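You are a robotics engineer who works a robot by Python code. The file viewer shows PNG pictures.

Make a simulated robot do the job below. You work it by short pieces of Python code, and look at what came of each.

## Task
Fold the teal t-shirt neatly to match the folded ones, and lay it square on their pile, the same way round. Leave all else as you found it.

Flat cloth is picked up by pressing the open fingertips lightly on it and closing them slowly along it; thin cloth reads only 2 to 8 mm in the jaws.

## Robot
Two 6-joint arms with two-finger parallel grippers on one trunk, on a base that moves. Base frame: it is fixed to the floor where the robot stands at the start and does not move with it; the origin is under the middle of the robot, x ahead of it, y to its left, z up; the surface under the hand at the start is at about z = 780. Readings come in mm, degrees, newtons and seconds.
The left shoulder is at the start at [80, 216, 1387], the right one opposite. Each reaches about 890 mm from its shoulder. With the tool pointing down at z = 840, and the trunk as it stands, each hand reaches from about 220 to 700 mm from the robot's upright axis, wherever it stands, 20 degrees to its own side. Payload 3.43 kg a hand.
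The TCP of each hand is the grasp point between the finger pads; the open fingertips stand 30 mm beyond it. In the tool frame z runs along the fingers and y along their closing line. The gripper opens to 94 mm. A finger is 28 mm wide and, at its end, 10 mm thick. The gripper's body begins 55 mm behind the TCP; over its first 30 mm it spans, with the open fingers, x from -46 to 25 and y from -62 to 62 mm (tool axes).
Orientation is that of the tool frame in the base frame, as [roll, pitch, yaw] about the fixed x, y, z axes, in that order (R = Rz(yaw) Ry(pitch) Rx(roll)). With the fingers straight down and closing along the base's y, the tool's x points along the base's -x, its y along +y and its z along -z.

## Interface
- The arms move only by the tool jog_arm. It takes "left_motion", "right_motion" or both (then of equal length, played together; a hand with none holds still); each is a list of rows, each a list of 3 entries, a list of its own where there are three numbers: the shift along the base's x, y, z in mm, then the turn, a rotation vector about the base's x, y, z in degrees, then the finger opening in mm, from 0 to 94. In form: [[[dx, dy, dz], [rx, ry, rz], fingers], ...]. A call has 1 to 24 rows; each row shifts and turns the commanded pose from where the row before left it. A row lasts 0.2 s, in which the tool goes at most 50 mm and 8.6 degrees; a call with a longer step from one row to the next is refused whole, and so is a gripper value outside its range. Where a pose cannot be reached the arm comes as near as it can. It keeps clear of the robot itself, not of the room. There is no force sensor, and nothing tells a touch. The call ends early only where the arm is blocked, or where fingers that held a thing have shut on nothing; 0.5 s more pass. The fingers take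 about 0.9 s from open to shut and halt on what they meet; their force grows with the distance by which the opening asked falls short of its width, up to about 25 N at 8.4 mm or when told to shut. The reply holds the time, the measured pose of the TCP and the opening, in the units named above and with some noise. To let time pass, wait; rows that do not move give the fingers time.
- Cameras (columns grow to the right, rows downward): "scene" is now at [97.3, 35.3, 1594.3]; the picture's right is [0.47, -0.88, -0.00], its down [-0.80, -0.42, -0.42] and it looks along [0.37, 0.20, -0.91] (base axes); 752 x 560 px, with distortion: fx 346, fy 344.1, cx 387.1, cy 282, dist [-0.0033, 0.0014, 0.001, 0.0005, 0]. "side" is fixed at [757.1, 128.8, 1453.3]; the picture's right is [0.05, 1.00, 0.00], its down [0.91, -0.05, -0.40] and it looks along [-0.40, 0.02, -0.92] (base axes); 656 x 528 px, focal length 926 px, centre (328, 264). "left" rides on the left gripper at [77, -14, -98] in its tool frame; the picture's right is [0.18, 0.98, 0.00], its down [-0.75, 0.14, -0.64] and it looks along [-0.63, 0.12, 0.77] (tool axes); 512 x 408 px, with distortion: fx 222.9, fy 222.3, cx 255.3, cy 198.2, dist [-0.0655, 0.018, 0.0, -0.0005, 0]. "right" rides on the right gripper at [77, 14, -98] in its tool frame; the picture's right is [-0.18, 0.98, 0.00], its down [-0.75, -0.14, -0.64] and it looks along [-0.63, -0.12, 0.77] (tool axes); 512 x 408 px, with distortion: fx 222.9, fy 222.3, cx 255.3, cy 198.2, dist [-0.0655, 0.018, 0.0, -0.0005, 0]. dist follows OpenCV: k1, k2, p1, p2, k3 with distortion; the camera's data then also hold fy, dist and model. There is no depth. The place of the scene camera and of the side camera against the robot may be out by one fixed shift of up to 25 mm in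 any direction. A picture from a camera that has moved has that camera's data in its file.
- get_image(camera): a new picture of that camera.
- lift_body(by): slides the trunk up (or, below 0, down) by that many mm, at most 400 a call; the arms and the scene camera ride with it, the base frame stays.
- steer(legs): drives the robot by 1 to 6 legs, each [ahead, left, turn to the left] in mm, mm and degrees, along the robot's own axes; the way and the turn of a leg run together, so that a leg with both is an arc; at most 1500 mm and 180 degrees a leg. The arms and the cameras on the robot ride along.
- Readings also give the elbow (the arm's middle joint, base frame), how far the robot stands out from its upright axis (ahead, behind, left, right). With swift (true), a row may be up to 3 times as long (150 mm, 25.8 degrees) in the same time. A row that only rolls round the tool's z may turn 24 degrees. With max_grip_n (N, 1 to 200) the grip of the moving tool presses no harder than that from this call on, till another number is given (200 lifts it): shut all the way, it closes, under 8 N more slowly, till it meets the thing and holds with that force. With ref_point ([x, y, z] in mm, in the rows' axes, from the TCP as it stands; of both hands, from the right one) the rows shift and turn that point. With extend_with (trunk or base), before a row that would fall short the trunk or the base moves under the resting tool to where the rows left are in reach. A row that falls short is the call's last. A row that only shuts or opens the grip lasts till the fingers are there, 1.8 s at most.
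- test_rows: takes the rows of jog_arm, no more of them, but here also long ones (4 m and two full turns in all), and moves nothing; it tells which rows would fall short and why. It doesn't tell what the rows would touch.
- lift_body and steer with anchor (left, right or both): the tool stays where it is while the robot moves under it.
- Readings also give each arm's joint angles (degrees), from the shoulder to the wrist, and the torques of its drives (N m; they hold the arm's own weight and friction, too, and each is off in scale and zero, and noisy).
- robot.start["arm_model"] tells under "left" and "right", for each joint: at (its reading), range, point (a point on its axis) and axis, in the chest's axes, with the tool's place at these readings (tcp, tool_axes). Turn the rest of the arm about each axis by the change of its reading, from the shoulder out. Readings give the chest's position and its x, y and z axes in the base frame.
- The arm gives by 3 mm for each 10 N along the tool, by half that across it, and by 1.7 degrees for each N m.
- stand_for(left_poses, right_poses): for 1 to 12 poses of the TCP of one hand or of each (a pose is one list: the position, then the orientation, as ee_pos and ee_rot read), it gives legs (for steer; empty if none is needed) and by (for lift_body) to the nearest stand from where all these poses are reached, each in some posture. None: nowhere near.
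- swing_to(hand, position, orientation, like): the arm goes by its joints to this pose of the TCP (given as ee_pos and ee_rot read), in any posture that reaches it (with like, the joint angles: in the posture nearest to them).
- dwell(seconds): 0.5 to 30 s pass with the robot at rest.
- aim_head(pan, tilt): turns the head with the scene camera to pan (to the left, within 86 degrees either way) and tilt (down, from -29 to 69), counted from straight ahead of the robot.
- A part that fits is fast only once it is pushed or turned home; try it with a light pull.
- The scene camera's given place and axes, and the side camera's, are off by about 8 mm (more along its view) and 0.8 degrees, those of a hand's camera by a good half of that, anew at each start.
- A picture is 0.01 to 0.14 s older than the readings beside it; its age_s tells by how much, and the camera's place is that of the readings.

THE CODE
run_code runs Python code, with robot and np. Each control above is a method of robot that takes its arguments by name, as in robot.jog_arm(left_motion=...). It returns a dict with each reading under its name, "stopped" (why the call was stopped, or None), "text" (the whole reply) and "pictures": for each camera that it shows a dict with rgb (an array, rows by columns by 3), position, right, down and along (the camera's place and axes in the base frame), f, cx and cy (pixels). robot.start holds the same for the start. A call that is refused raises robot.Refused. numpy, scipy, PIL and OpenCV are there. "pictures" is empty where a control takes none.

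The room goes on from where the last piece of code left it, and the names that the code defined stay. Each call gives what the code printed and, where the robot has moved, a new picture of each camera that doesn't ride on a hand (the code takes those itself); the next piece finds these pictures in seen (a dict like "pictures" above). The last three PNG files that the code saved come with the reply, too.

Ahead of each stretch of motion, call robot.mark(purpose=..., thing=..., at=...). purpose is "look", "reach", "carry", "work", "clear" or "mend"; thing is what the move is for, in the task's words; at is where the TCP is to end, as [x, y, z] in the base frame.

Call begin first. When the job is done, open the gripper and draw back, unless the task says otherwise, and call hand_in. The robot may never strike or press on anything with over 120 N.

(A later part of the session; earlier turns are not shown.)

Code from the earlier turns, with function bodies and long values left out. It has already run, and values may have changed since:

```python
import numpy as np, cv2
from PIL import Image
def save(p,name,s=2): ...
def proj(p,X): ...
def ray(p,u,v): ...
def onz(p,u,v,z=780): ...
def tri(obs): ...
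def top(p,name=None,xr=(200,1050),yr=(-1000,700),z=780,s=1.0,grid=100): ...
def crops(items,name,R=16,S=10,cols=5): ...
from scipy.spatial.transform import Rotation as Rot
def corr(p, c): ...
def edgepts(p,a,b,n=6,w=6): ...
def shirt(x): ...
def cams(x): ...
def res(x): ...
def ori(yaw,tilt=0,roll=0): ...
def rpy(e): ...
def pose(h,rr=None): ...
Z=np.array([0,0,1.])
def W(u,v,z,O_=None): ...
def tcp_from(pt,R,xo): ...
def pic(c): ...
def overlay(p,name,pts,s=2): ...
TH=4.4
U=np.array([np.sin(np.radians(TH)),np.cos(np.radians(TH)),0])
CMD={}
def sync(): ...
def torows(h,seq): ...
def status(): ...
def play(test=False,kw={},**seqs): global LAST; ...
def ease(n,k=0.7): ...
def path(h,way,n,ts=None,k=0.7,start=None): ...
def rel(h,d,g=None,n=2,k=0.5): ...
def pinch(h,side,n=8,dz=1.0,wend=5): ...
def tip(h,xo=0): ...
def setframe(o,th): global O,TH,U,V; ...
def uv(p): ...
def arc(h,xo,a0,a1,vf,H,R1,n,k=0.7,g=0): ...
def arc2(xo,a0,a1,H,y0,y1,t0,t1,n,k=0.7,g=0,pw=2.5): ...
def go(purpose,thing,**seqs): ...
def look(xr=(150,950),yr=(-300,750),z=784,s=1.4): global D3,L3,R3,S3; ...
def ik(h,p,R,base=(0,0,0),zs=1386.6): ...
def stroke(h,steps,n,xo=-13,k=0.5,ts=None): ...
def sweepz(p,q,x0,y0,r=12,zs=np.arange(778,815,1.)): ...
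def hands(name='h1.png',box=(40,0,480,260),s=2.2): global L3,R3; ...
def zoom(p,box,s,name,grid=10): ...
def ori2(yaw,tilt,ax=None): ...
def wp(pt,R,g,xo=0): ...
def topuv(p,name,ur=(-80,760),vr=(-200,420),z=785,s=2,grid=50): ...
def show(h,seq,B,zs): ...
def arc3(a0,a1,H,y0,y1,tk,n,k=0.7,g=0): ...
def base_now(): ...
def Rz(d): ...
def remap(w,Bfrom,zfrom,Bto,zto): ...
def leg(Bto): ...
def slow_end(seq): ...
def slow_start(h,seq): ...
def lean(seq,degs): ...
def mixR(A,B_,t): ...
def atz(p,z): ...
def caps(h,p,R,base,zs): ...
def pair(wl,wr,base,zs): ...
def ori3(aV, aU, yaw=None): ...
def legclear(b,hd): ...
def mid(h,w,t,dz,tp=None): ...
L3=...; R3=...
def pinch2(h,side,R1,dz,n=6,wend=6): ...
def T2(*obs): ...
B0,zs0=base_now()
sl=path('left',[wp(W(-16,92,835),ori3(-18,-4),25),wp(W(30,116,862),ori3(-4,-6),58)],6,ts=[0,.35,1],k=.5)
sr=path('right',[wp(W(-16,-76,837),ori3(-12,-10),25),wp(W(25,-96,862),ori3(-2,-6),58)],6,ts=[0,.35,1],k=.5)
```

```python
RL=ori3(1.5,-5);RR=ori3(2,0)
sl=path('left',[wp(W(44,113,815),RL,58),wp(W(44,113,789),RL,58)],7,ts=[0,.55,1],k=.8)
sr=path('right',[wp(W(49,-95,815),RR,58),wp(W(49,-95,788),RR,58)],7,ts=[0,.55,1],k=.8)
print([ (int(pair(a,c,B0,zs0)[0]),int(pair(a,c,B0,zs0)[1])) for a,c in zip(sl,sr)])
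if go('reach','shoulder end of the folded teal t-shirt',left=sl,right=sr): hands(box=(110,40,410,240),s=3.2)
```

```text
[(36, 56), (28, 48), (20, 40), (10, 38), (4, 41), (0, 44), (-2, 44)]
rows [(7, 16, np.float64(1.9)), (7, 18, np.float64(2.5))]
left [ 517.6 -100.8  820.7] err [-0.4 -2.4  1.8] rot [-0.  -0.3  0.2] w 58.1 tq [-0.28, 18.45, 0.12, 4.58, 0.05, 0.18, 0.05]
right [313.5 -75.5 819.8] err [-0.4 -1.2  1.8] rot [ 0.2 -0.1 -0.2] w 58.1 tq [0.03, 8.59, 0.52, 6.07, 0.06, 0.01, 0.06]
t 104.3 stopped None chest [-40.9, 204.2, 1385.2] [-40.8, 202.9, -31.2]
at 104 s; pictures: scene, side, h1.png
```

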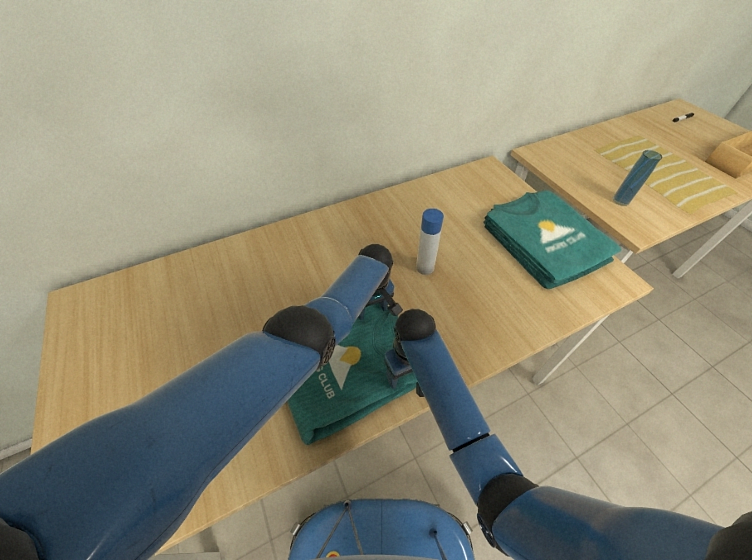

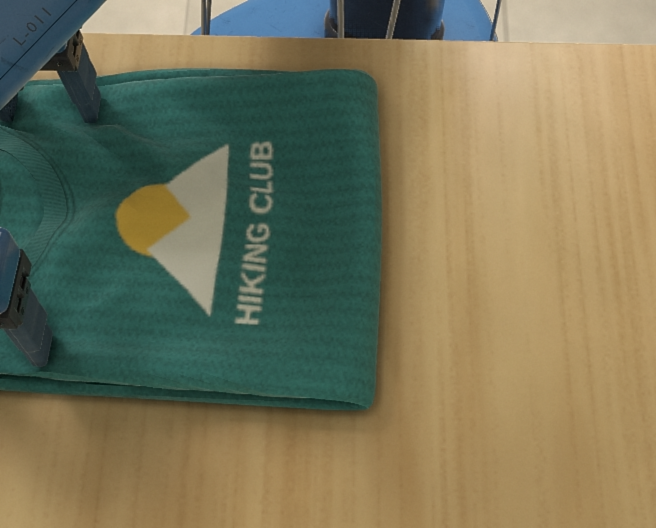

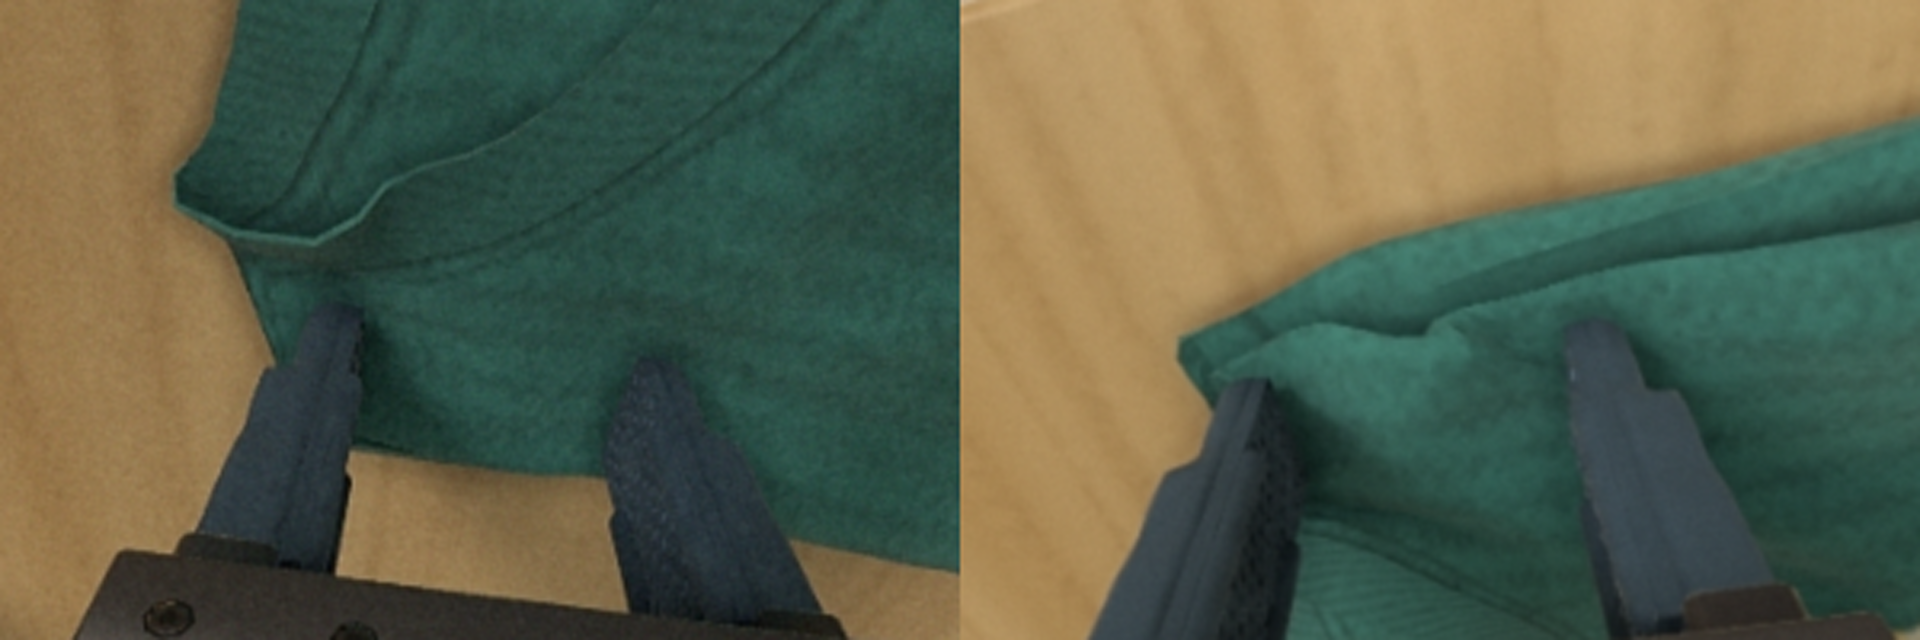

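```python
go('reach','shoulder end of the folded teal t-shirt',left=pinch2('left',1,CMD['left'][1],-1.3,n=10,wend=14),right=pinch2('right',1,CMD['right'][1],-1.3,n=10,wend=14))
hands(box=(110,40,410,240),s=3.2)
```

```text
rows [(13, 3, np.float64(0.0)), (13, 3, np.float64(0.0))]
left [519.4 -80.2 819.7] err [-0.6 -3.7  2.1] rot [ 0.1 -0.2 -0.1] w 6.6 tq [0.61, 16.75, 0.06, 4.6, -0.25, -0.06, 0.02]
right [316.2 -54.6 819.5] err [ 0.2 -2.2  2.8] rot [-0.  -0.3 -0.1] w 8.2 tq [-0.32, 7.63, -0.06, 5.41, 0.43, -0.32, 0.13]
t 112.2 stopped None chest [-41.2, 203.9, 1385.1] [-40.8, 202.9, -31.2]
at 112 s; pictures: scene, side, h1.png
```

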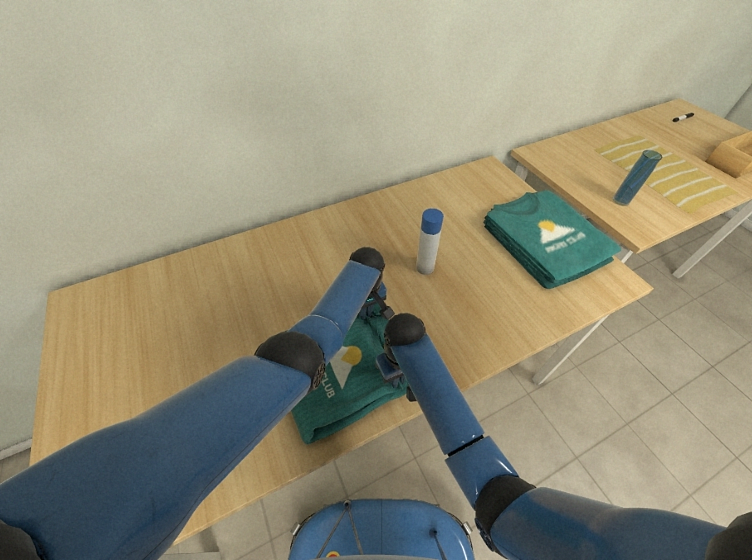

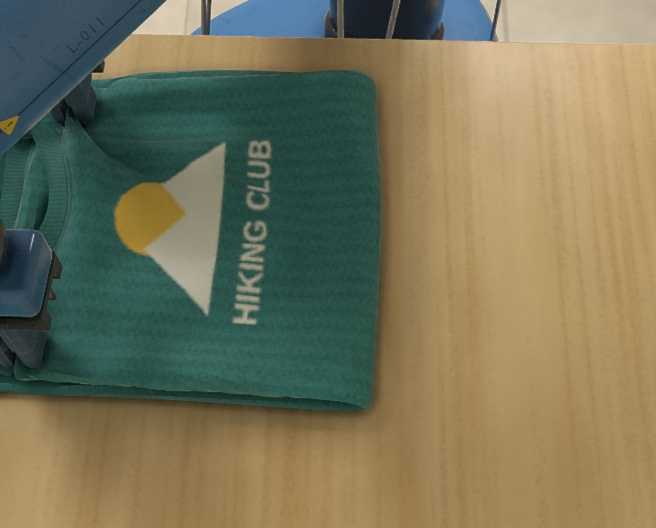

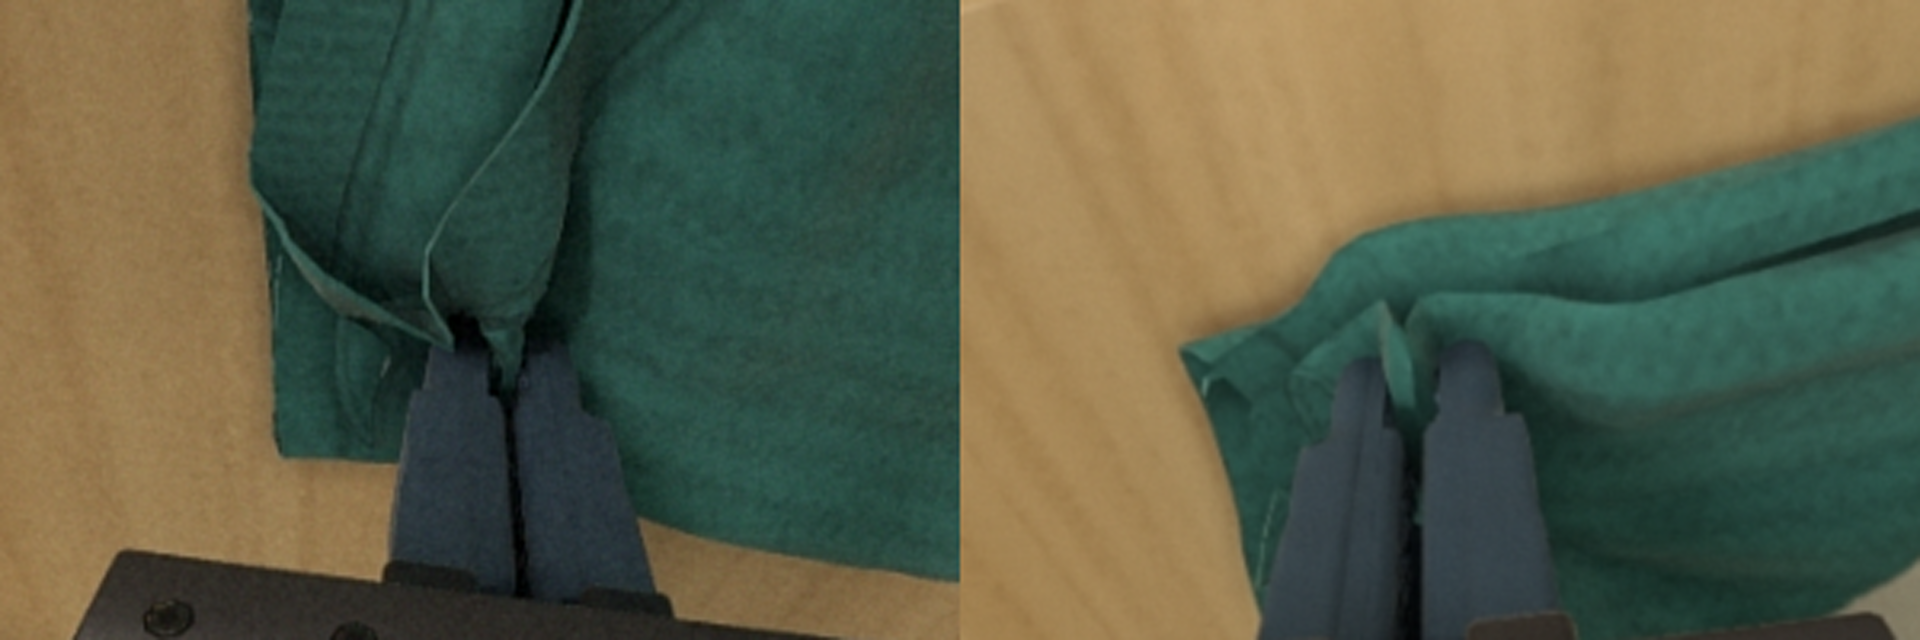

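```python
def unpinch(h,side,g1,w0,dz,n=8):
    p,R,_=CMD[h]; t0=tip(h); d=R[:,1].copy(); d[2]=0; d/=np.linalg.norm(d); seq=[]
    for i in range(1,n+1):
        g=w0+(g1-w0)*i/n; lag=max(0,i-0.6)/n*(g1-w0)
        seq.append(wp(t0+Z*dz-side*d*lag/2,R,g))
    seq.append(wp(t0+Z*dz-side*d*(g1-w0)/2,R,g1)); return seq
sl=unpinch('left',1,62,10,1.8); sr=unpinch('right',1,62,10,1.8)
for s in (sl,sr):
    p,R,g=s[-1]; s+= [(p+Z*10,R,g),(p+Z*28,R,g),(p+Z*36,R,g)]
if go('mend','shoulder end of the folded teal t-shirt (only the top half was caught)',left=sl,right=sr):
    B0,zs0=base_now(); b=np.array(B0)*[1,1,0]-95*U; B5=(b[0],b[1],B0[2])
    LAST=robot.steer(legs=[leg(B5)],anchor='both'); print(LAST['stopped']); sync(); status()
    hands(box=(80,10,420,240),s=2.8)
    a=topuv(L3,None,ur=(-50,150),vr=(-20,170),z=793,s=4.5,grid=20); b=topuv(R3,None,ur=(-50,150),vr=(-170,20),z=793,s=4.5,grid=20)
    Image.fromarray(np.hstack([a,b])).save('a.png')
```

```text
rows [(12, 18, np.float64(0.0)), (12, 18, np.float64(0.0))]
left [ 517.  -104.6  854.6] err [-0.6 -2.3 -0.8] rot [ 0.3 -0.  -0. ] w 62.0 tq [0.12, 20.79, 0.01, 6.14, -0.12, 0.19, 0.02]
right [313.2 -80.2 854.3] err [-0.4 -1.9 -0.2] rot [ 0.2 -0.4  0. ] w 62.0 tq [-0.46, 10.92, 0.22, 7.13, 0.04, -0.08, 0.05]
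t 115.1 stopped None chest [-39.7, 203.2, 1385.0] [-40.8, 202.9, -31.2]
None
left [ 518.  -105.   854.8] err [0. 0. 0.] rot [0. 0. 0.] w 62.0 tq [-0.18, 17.07, 0.21, 6.62, -0.07, 0.13, 0.03]
right [314.4 -79.2 854.1] err [0. 0. 0.] rot [0. 0. 0.] w 62.0 tq [0.93, 11.47, 0.41, 7.21, 0.17, -0.01, 0.01]
t 117.8 stopped None chest [-47.5, 109.8, 1385.0] [-52.1, 108.1, -31.1]
at 118 s; pictures: scene, side, h1.png, a.png
```

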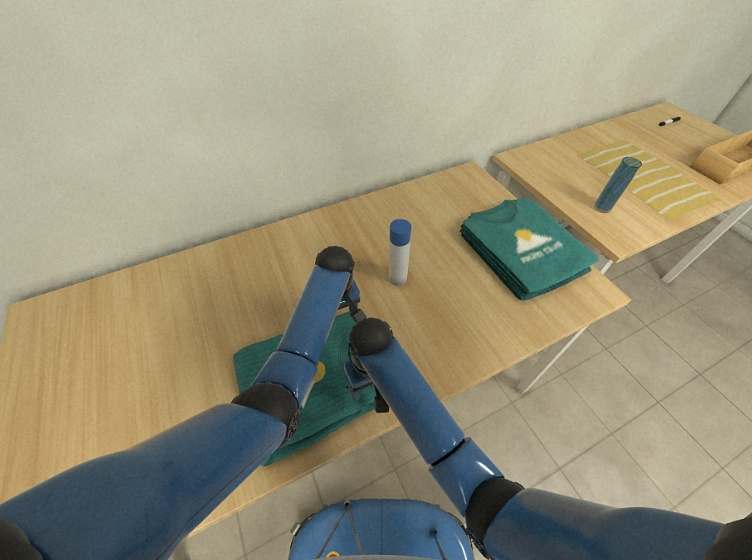

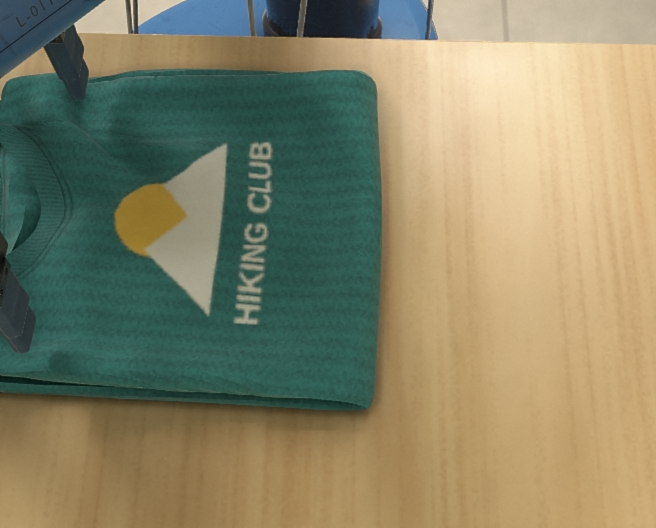

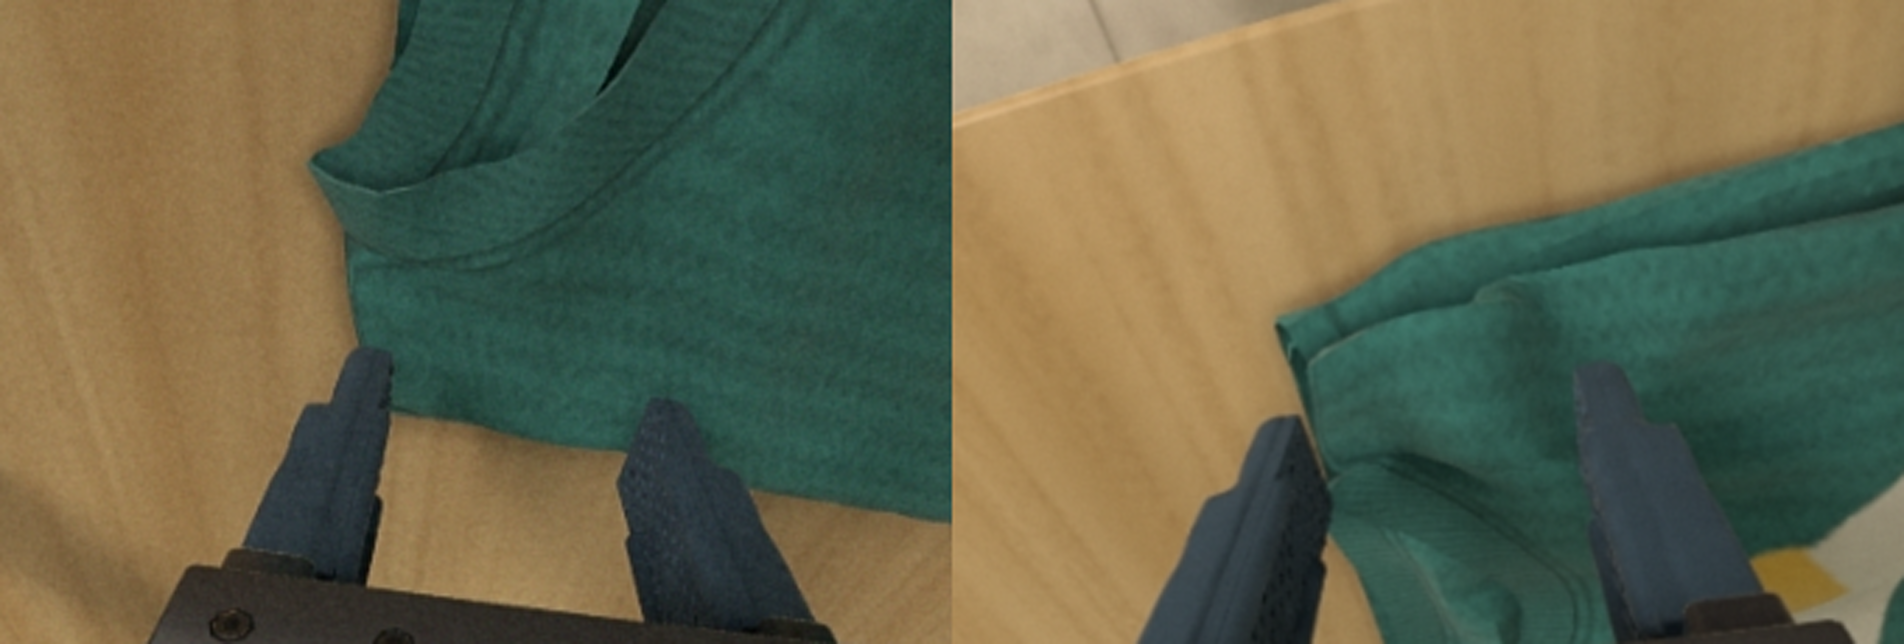

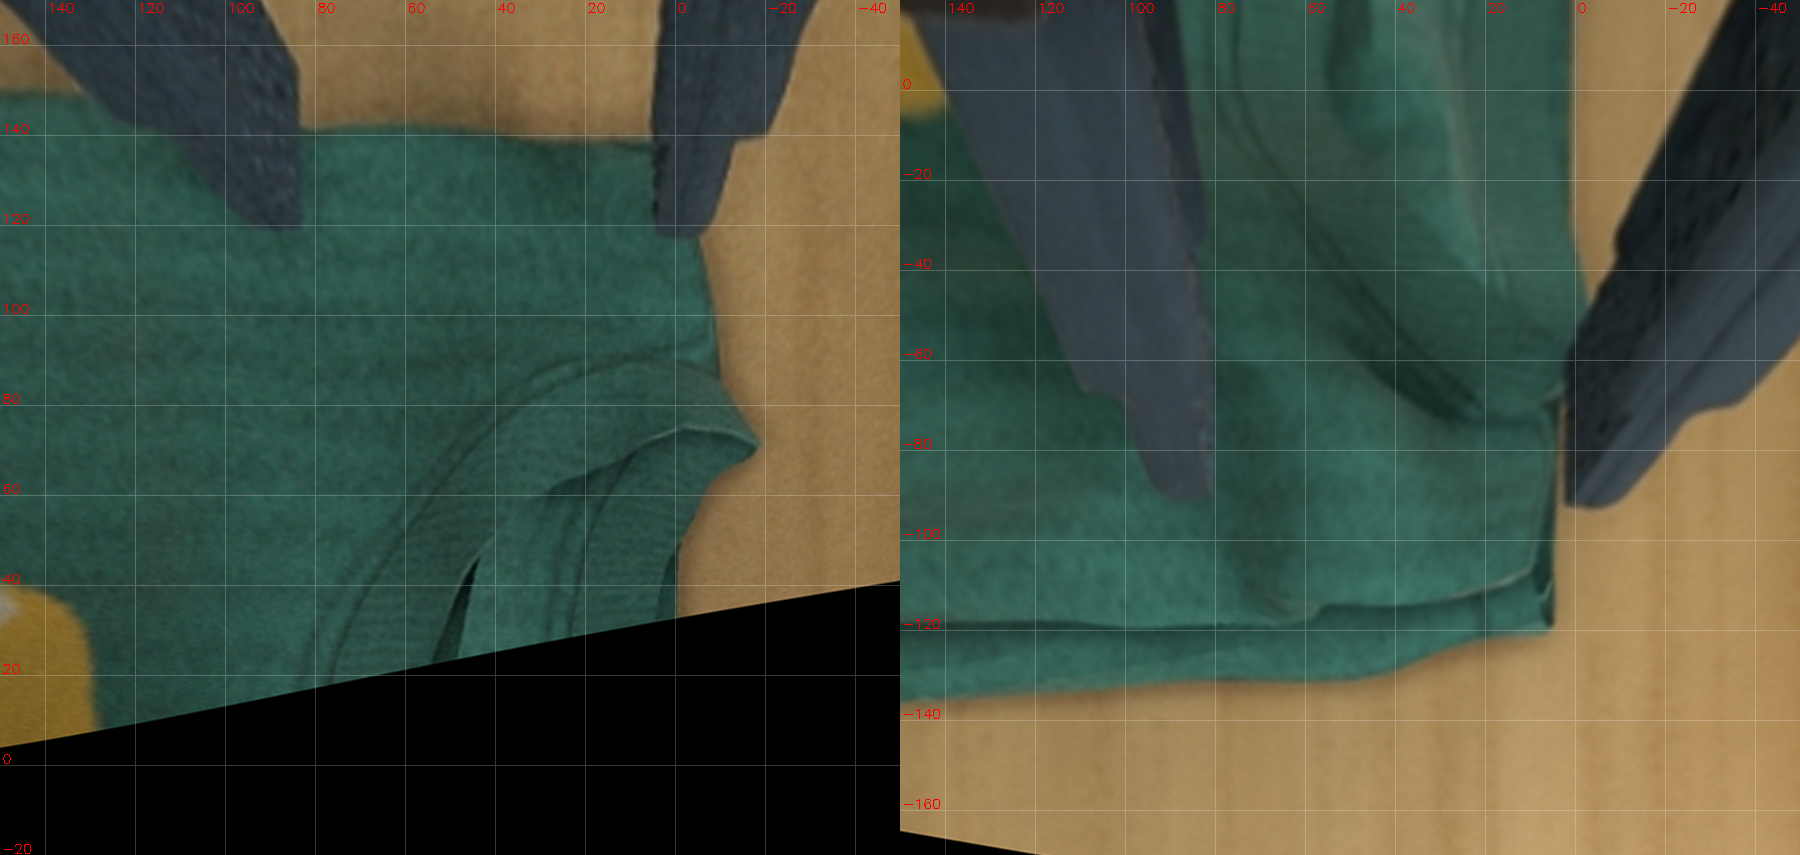

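```python
S=pic('scene');D=pic('side')
Image.fromarray(np.hstack([S['rgb'][:528],D['rgb']])).save('a.png')
topuv(D,'b.png',ur=(-120,420),vr=(-220,240),z=788,s=2)
hands()
status()
```

```text
left [ 518.  -105.   854.8] err [0. 0. 0.] rot [0. 0. 0.] w 62.0 tq [-0.18, 17.07, 0.21, 6.62, -0.07, 0.13, 0.03]
right [314.4 -79.2 854.1] err [0. 0. 0.] rot [0. 0. 0.] w 62.0 tq [0.93, 11.47, 0.41, 7.21, 0.17, -0.01, 0.01]
t 117.8 stopped None chest [-47.5, 109.8, 1385.0] [-52.1, 108.1, -31.1]
at 118 s; pictures: a.png, b.png, h1.png
```

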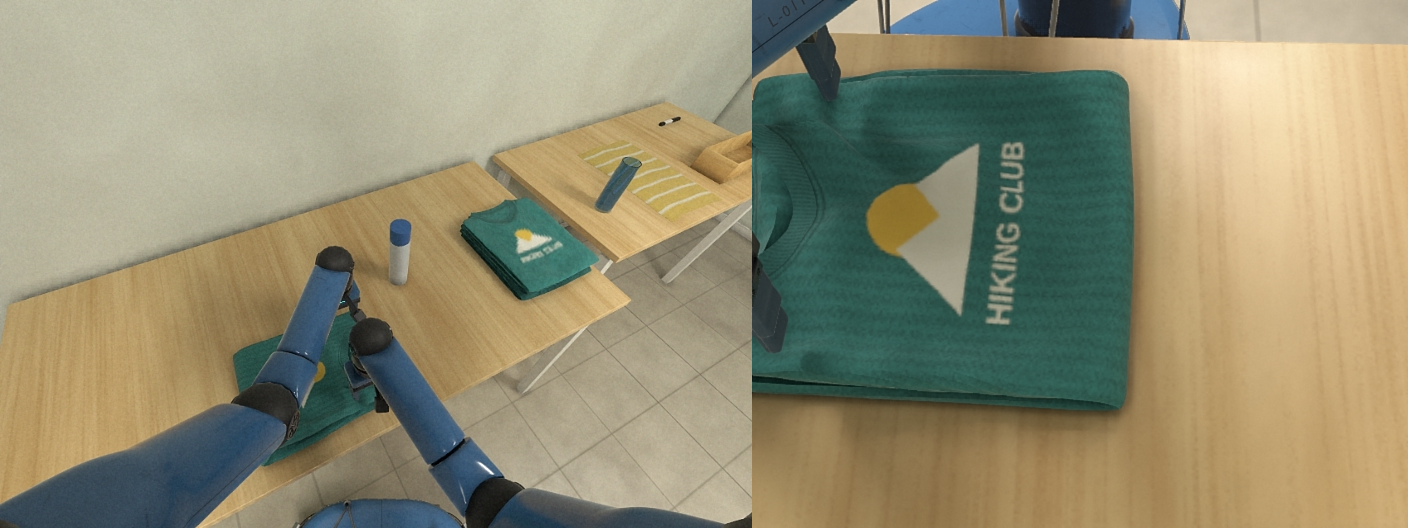

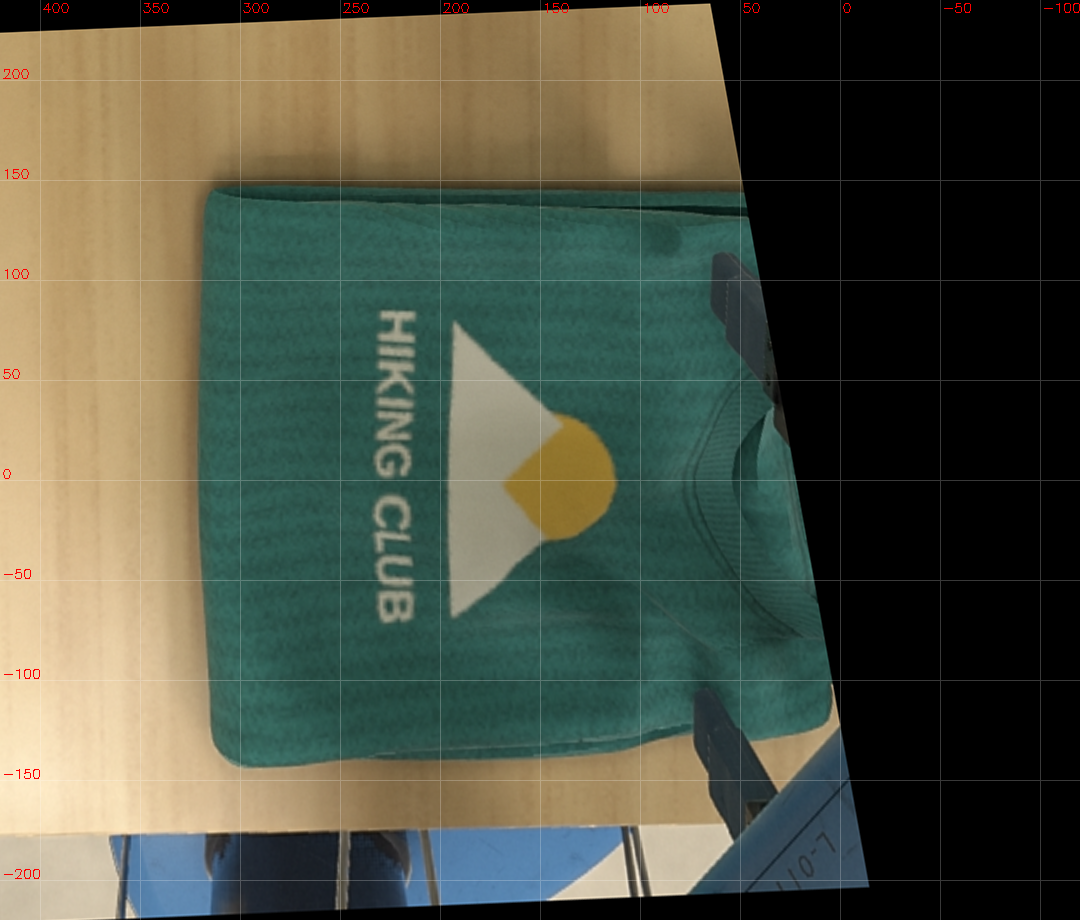

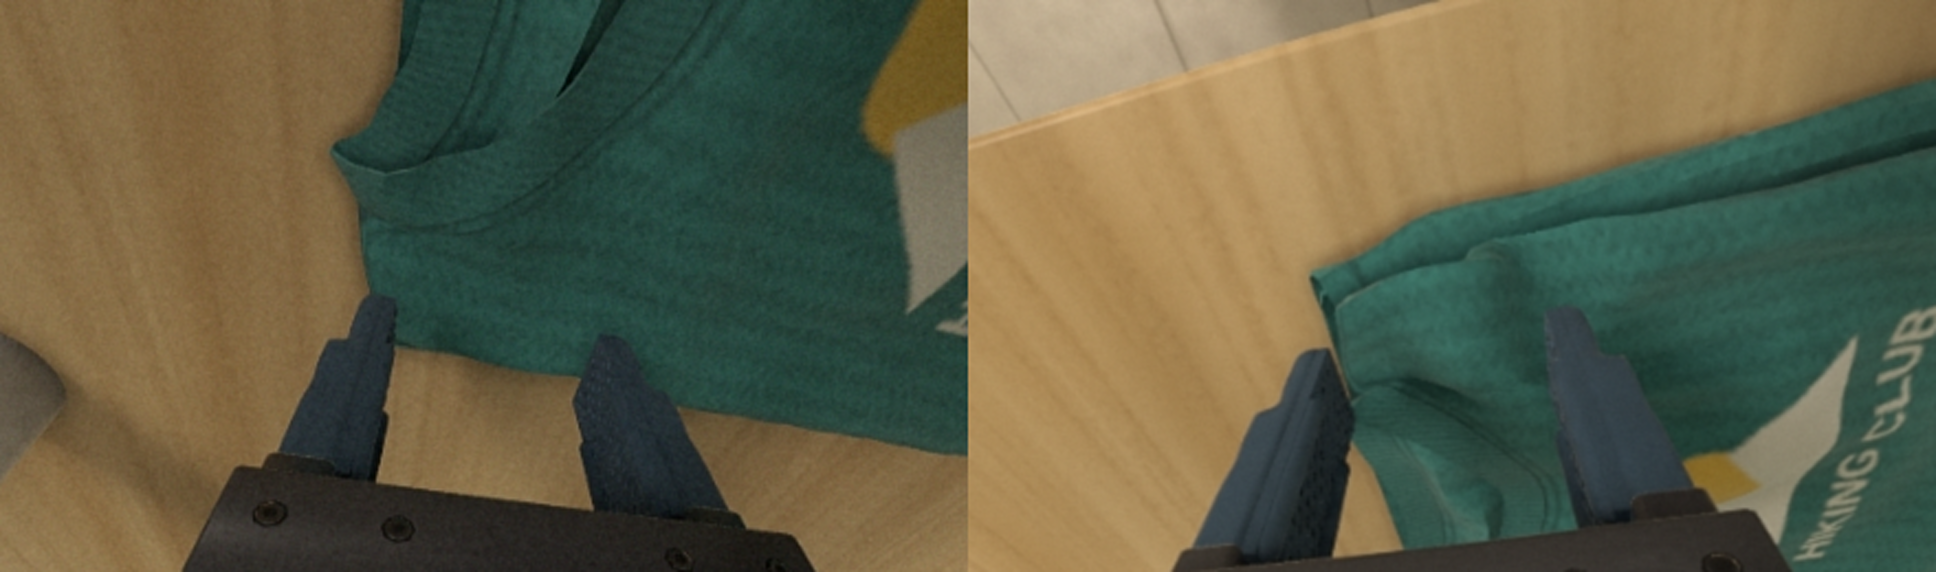

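```python
PH=-3.5
def pw(c,z,hd,ln,g=0,half=104):
    # pair of hands: c centre xy of the tips, hd = direction in which the collar points (deg), ln = lean (fingers toward hd)
    f=Rz(hd)@np.array([1.,0,0]); l=Rz(hd)@np.array([0,1.,0])
    R=Rot.from_rotvec(-np.radians(ln)*l).as_matrix()@ori(hd+90)
    c=np.r_[c[:2],z]
    return wp(c+half*l,R,g),wp(c-half*l,R,g)
a,b=pw([450,-100],820,-TH-90,-8); print(a[1],ori3(8,0),uv(a[0]),uv(b[0]))
pc=np.array([470,-730.]); pf=(Rz(PH)@[1,0,0])[:2]
for bv in (-440,-480,-520):
  for zs in (1300,1385,1450,1507):
    u0=uv(np.r_[pc,0]); bxy=pc+pf*(bv-u0[1]); B=(bxy[0],bxy[1],PH)
    out=[]
    for s,z in ((-180,1095),(-120,1050),(-40,980),(60,900),(135,846)):
        ok=[ln for ln in range(-15,75,5) if pair(*pw(pc+pf*s,z,PH,ln),B,zs)[0]>0]
        out.append((min(ok),max(ok)) if ok else None)
    print(bv,zs,np.round(bxy),out)
```

```text
[[-1.   0.1  0. ]
 [ 0.1  1.   0.1]
 [ 0.   0.1 -1. ]] [[-1.   0.1  0. ]
 [ 0.1  1.   0.1]
 [-0.   0.1 -1. ]] [ 31.  146.9 849.7] [ 31.  -61.1 849.7]
-440 1300 [ -91. -696.] [None, None, (35, 70), (5, 70), (0, 70)]
-440 1385 [ -91. -696.] [None, (35, 70), (20, 70), (-15, 70), (10, 70)]
-440 1450 [ -91. -696.] [(60, 70), (25, 70), (5, 70), (-10, 70), (20, 70)]
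-440 1507 [ -91. -696.] [(20, 70), (10, 70), (-10, 70), (0, 70), None]
-480 1300 [-131. -693.] [None, (45, 45), (30, 70), (-15, 70), (10, 70)]
-480 1385 [-131. -693.] [None, (35, 70), (15, 70), (-5, 70), (20, 70)]
-480 1450 [-131. -693.] [(30, 70), (20, 70), (0, 70), (0, 70), (35, 60)]
-480 1507 [-131. -693.] [(20, 70), (10, 70), (-15, 70), (10, 70), None]
-520 1300 [-171. -691.] [None, (45, 70), (25, 70), (-5, 70), (20, 70)]
-520 1385 [-171. -691.] [(40, 70), (30, 70), (10, 70), (5, 70), (35, 70)]
-520 1450 [-171. -691.] [(30, 70), (20, 70), (-15, 70), (10, 70), None]
-520 1507 [-171. -691.] [(20, 70), (10, 70), (-15, 70), (20, 70), None]
at 118 s; pictures: none, as the robot has not moved
```

```python
def scoop(pin,g,aU,dzf=10.,amax=16.,gcmd=None):
    a=min(np.degrees(np.arcsin(min(1,dzf/(g+10)))),amax); R=ori3(a,aU)
    return wp(pin-(g/2+5)*R[:,1],R,g if gcmd is None else gcmd)
PIN={'left':W(51,113,787.5),'right':W(59,-95,787.5)}
B0,zs0=base_now()
for aU in (0,-3,-6):
  for zs in (1385,1360,1335):
    print(aU,zs,[ik('left',*scoop(PIN['left'],g,aU)[:2],B0,zs)['D'] for g in (58,40,25,12)],[ik('right',*scoop(PIN['right'],g,0)[:2],B0,zs)['D'] for g in (58,12)])
for aU in (0,-3,-6):
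    sl=path('left',[scoop(PIN['left'],58,aU)],4)+[scoop(PIN['left'],g,aU) for g in (50,40,30,20,12)]
    print(aU,robot.test_rows(left_motion=torows('left',sl))['text'])
topuv(L3,'a.png',ur=(-80,120),vr=(20,200),z=786,s=4,grid=20);topuv(R3,'b.png',ur=(-80,120),vr=(-190,-10),z=786,s=4,grid=20)
```

```text
0 1385 [673, 676, 684, 680] [545, 548]
0 1360 [660, 663, 671, 666] [528, 531]
0 1335 [647, 650, 658, 653] [512, 515]
-3 1385 [666, 669, 677, 672] [545, 548]
-3 1360 [652, 655, 663, 659] [528, 531]
-3 1335 [639, 642, 650, 646] [512, 515]
-6 1385 [659, 662, 670, 666] [545, 548]
-6 1360 [645, 648, 656, 652] [528, 531]
-6 1335 [632, 635, 643, 639] [512, 515]
0 every row is in reach
-3 every row is in reach
-6 every row is in reach
at 118 s; pictures: scene, side, a.png, b.png
```

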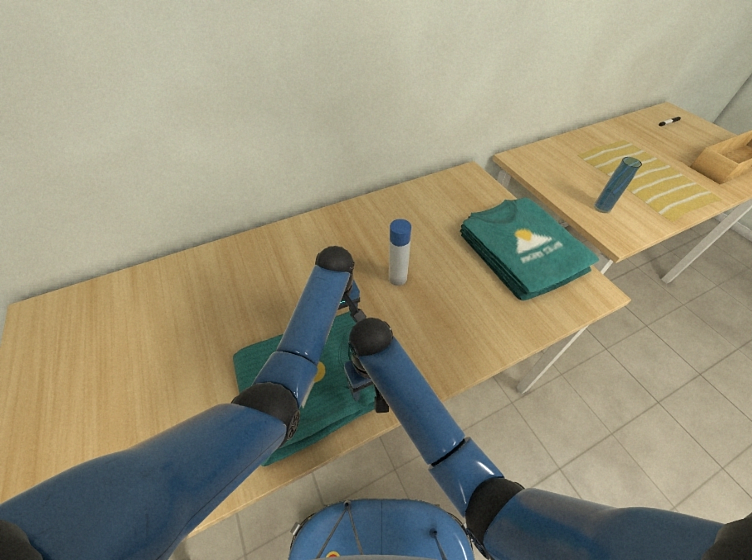

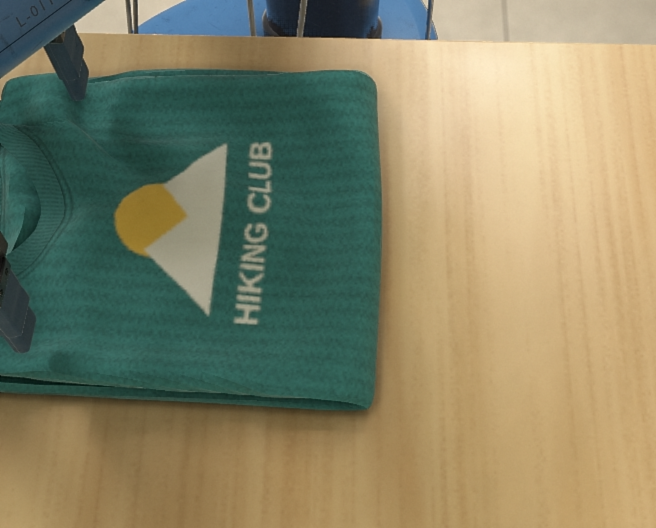

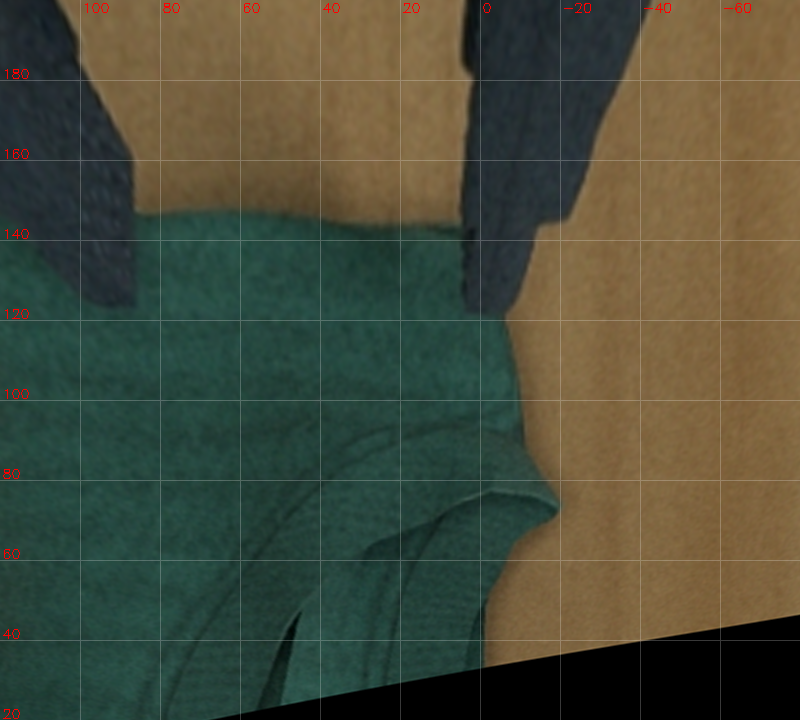

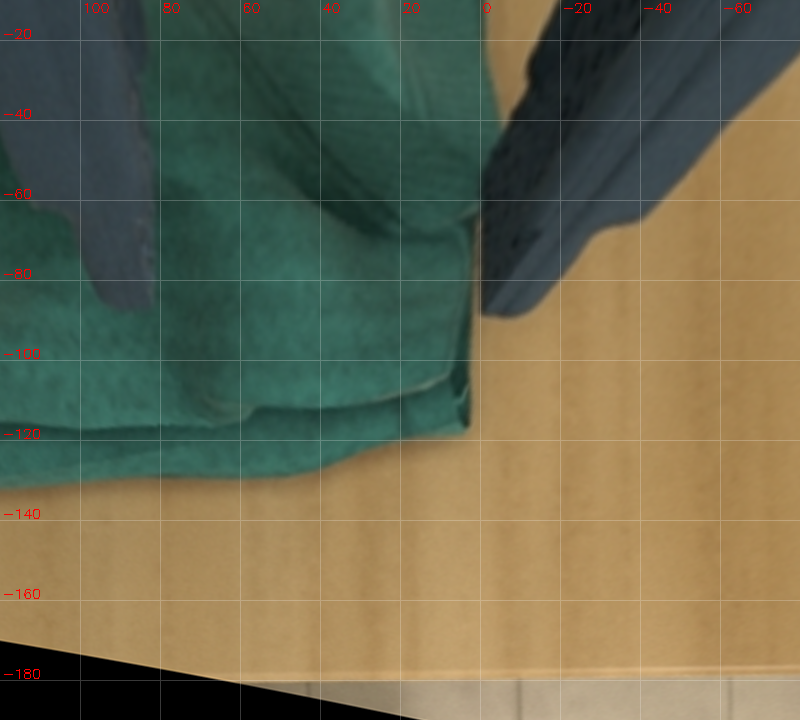

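```python
PIN={'left':W(48,116,787.7),'right':W(58,-95,787.7)}; AU={'left':-3.5,'right':0}
sq={h:path(h,[scoop(PIN[h]+Z*22,58,AU[h]),scoop(PIN[h]+Z*6,58,AU[h]),scoop(PIN[h],58,AU[h])],6,ts=[0,.5,.8,1]) for h in PIN}
go('reach','teal t-shirt',**sq)
hands()
```

```text
rows [(6, 14, np.float64(3.1)), (6, 13, np.float64(2.9))]
left [ 518.8 -132.2  816. ] err [ 0.  -0.4  3.7] rot [-0.1 -0.2 -0. ] w 58.9 tq [-0.26, 16.06, 0.12, 4.95, 0.28, 0.21, -0.01]
right [ 311.1 -101.5  815.6] err [-0.2  0.7  3.2] rot [-0.3 -0.2 -0.1] w 58.9 tq [-0.9, 7.83, 0.2, 5.35, 0.16, -0.1, 0.12]
t 119.2 stopped None chest [-49.4, 110.6, 1385.3] [-52.1, 108.2, -31.0]
at 119 s; pictures: scene, side, h1.png
```

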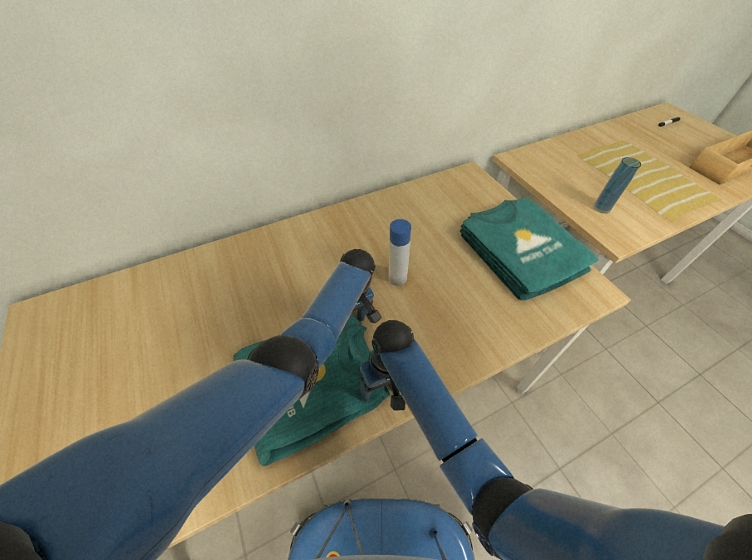

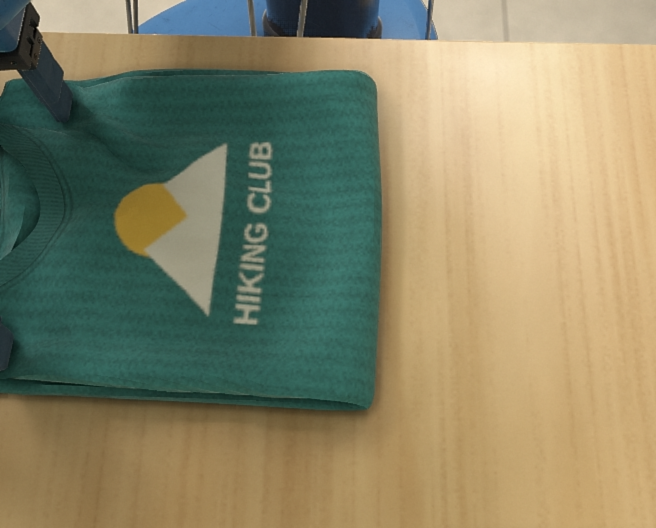

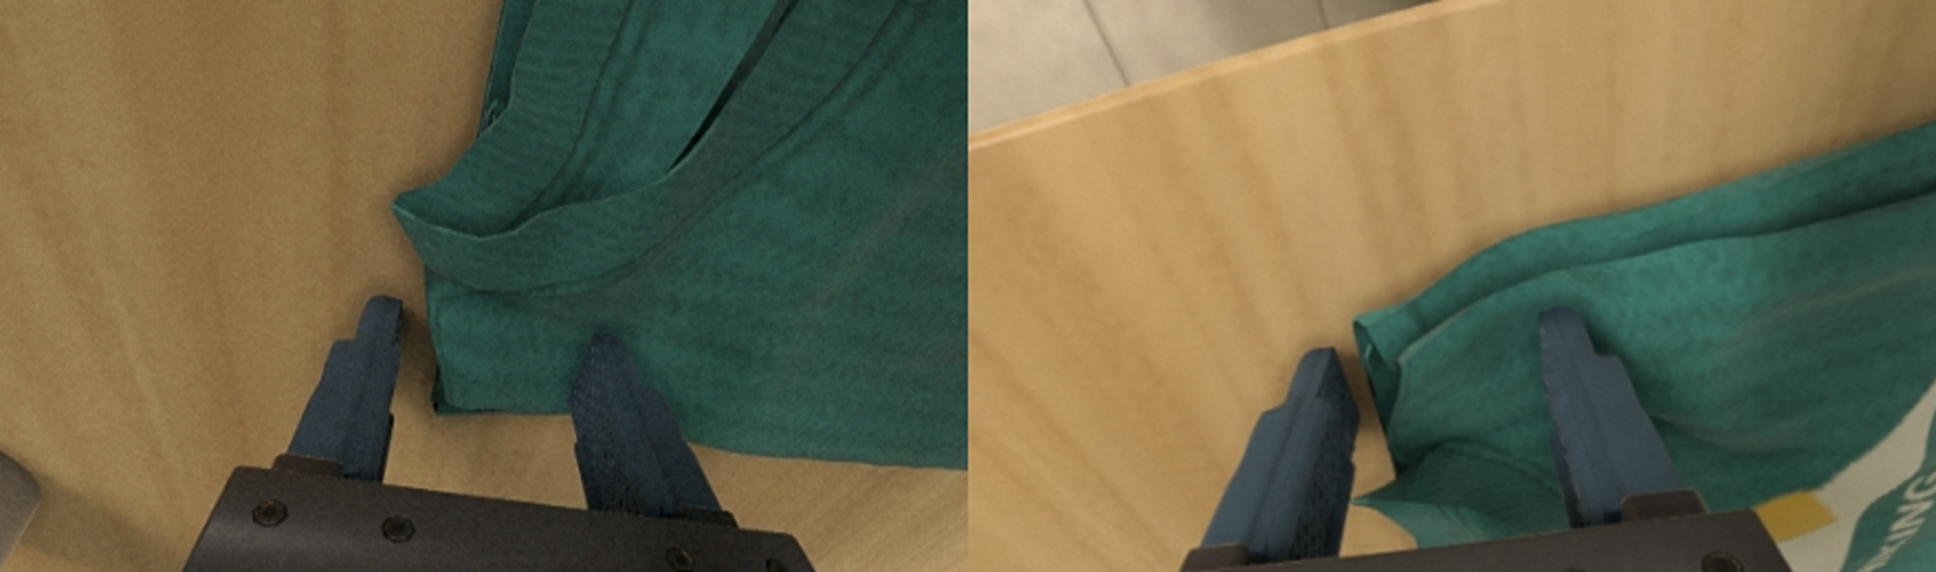

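```python
def scoopseq(h,gs,g0,dz,lag=0.8):
    out=[];prev=g0
    for g in gs:
        out.append(scoop(PIN[h]+Z*dz,g+(prev-g)*lag,AU[h],gcmd=g)); prev=g
    out.append(scoop(PIN[h]+Z*dz,gs[-1],AU[h])); return out
sq={h:scoopseq(h,[52,46,40,34],58,0.8) for h in PIN}
go('reach','teal t-shirt',**sq)
hands(box=(120,40,400,240),s=3.4)
```

```text
rows [(5, 3, np.float64(1.3)), (5, 3, np.float64(1.3))]
left [ 519.3 -125.   815.6] err [-0.4 -2.9  2.9] rot [-0.4  0.1 -0.2] w 32.8 tq [1.63, 15.25, 0.17, 4.17, -0.56, -0.39, -0.04]
right [311.6 -94.2 815.5] err [-0.6 -1.8  2.8] rot [-0.3 -0.1 -0.1] w 33.9 tq [-1.02, 8.9, 0.21, 5.89, 0.98, 0.42, 0.03]
t 120.5 stopped None chest [-49.2, 108.7, 1385.1] [-52.1, 108.1, -31.1]
at 121 s; pictures: scene, side, h1.png
```

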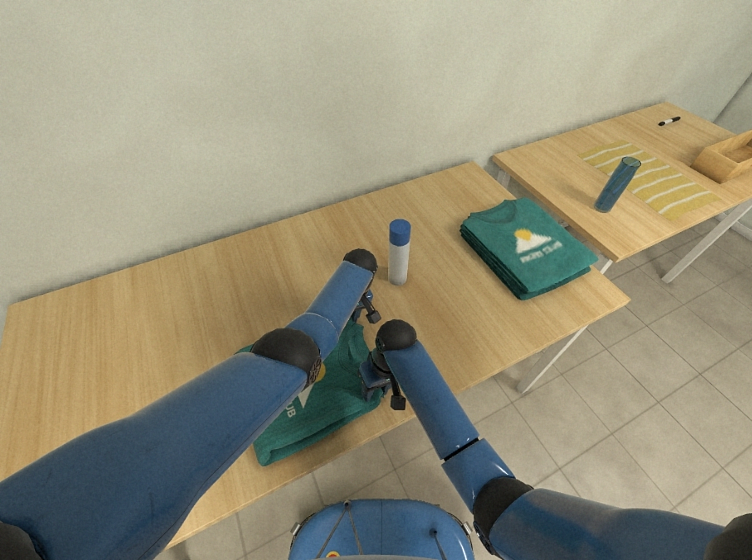

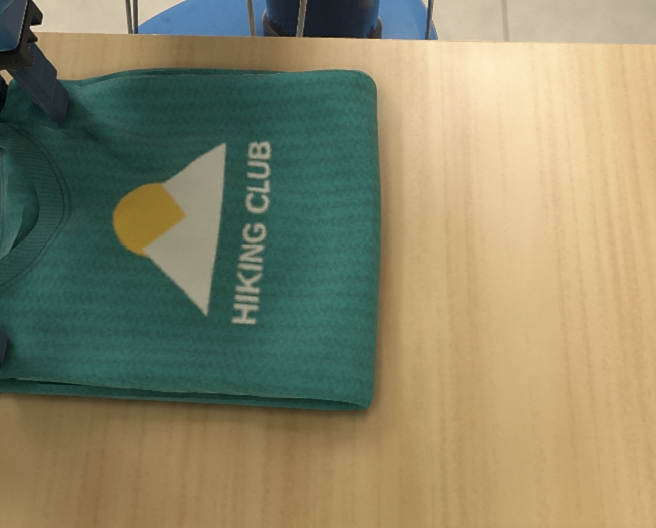

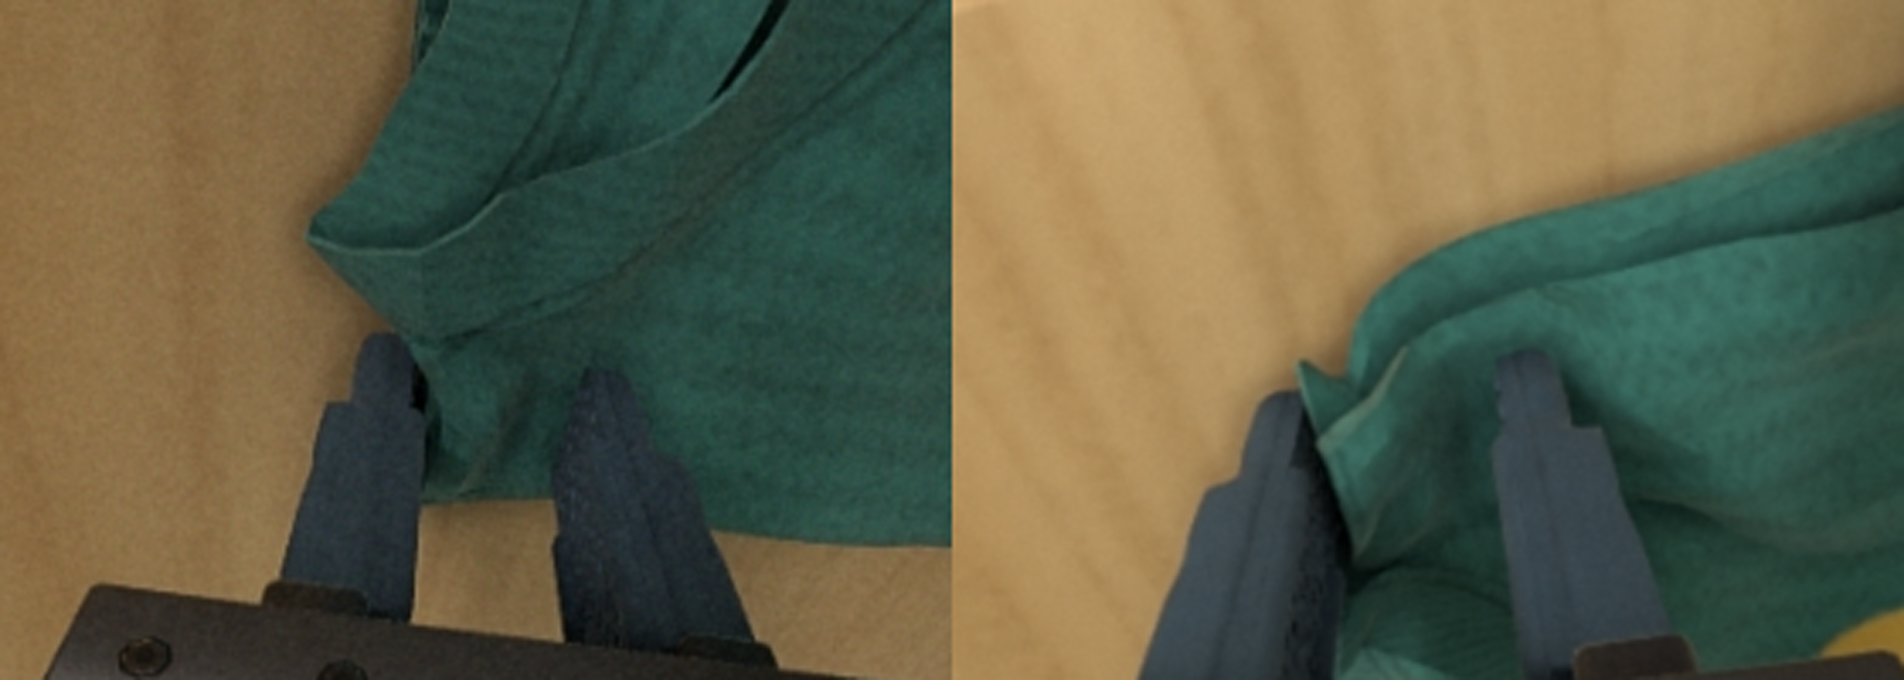

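```python
def rest(h):
    s=scoopseq(h,[28,22,16],34,1.0)[:-1]
    s.append(scoop(PIN[h]+Z*1.2,15,AU[h],gcmd=8)); s.append(scoop(PIN[h]+Z*1.4,12,AU[h],gcmd=0)); s.append(s[-1]); return s
go('reach','teal t-shirt',left=rest('left'),right=rest('right'))
hands(box=(120,40,400,240),s=3.4)
```

```text
rows [(6, 3, np.float64(2.3)), (6, 3, np.float64(2.3))]
left [ 520.  -114.8  818.6] err [-0.5 -2.1  3.7] rot [ 0.2 -0.2 -0.2] w 8.2 tq [1.02, 15.91, 0.16, 4.07, -0.32, 0.01, 0.02]
right [313.2 -83.3 817.1] err [ 0.1 -0.2  2.2] rot [ 0.2 -0.3  0. ] w 7.8 tq [-0.33, 7.39, 0.19, 4.89, -0.1, -0.42, 0.13]
t 122.4 stopped None chest [-48.9, 109.8, 1385.1] [-52.1, 108.2, -31.1]
at 122 s; pictures: scene, side, h1.png
```

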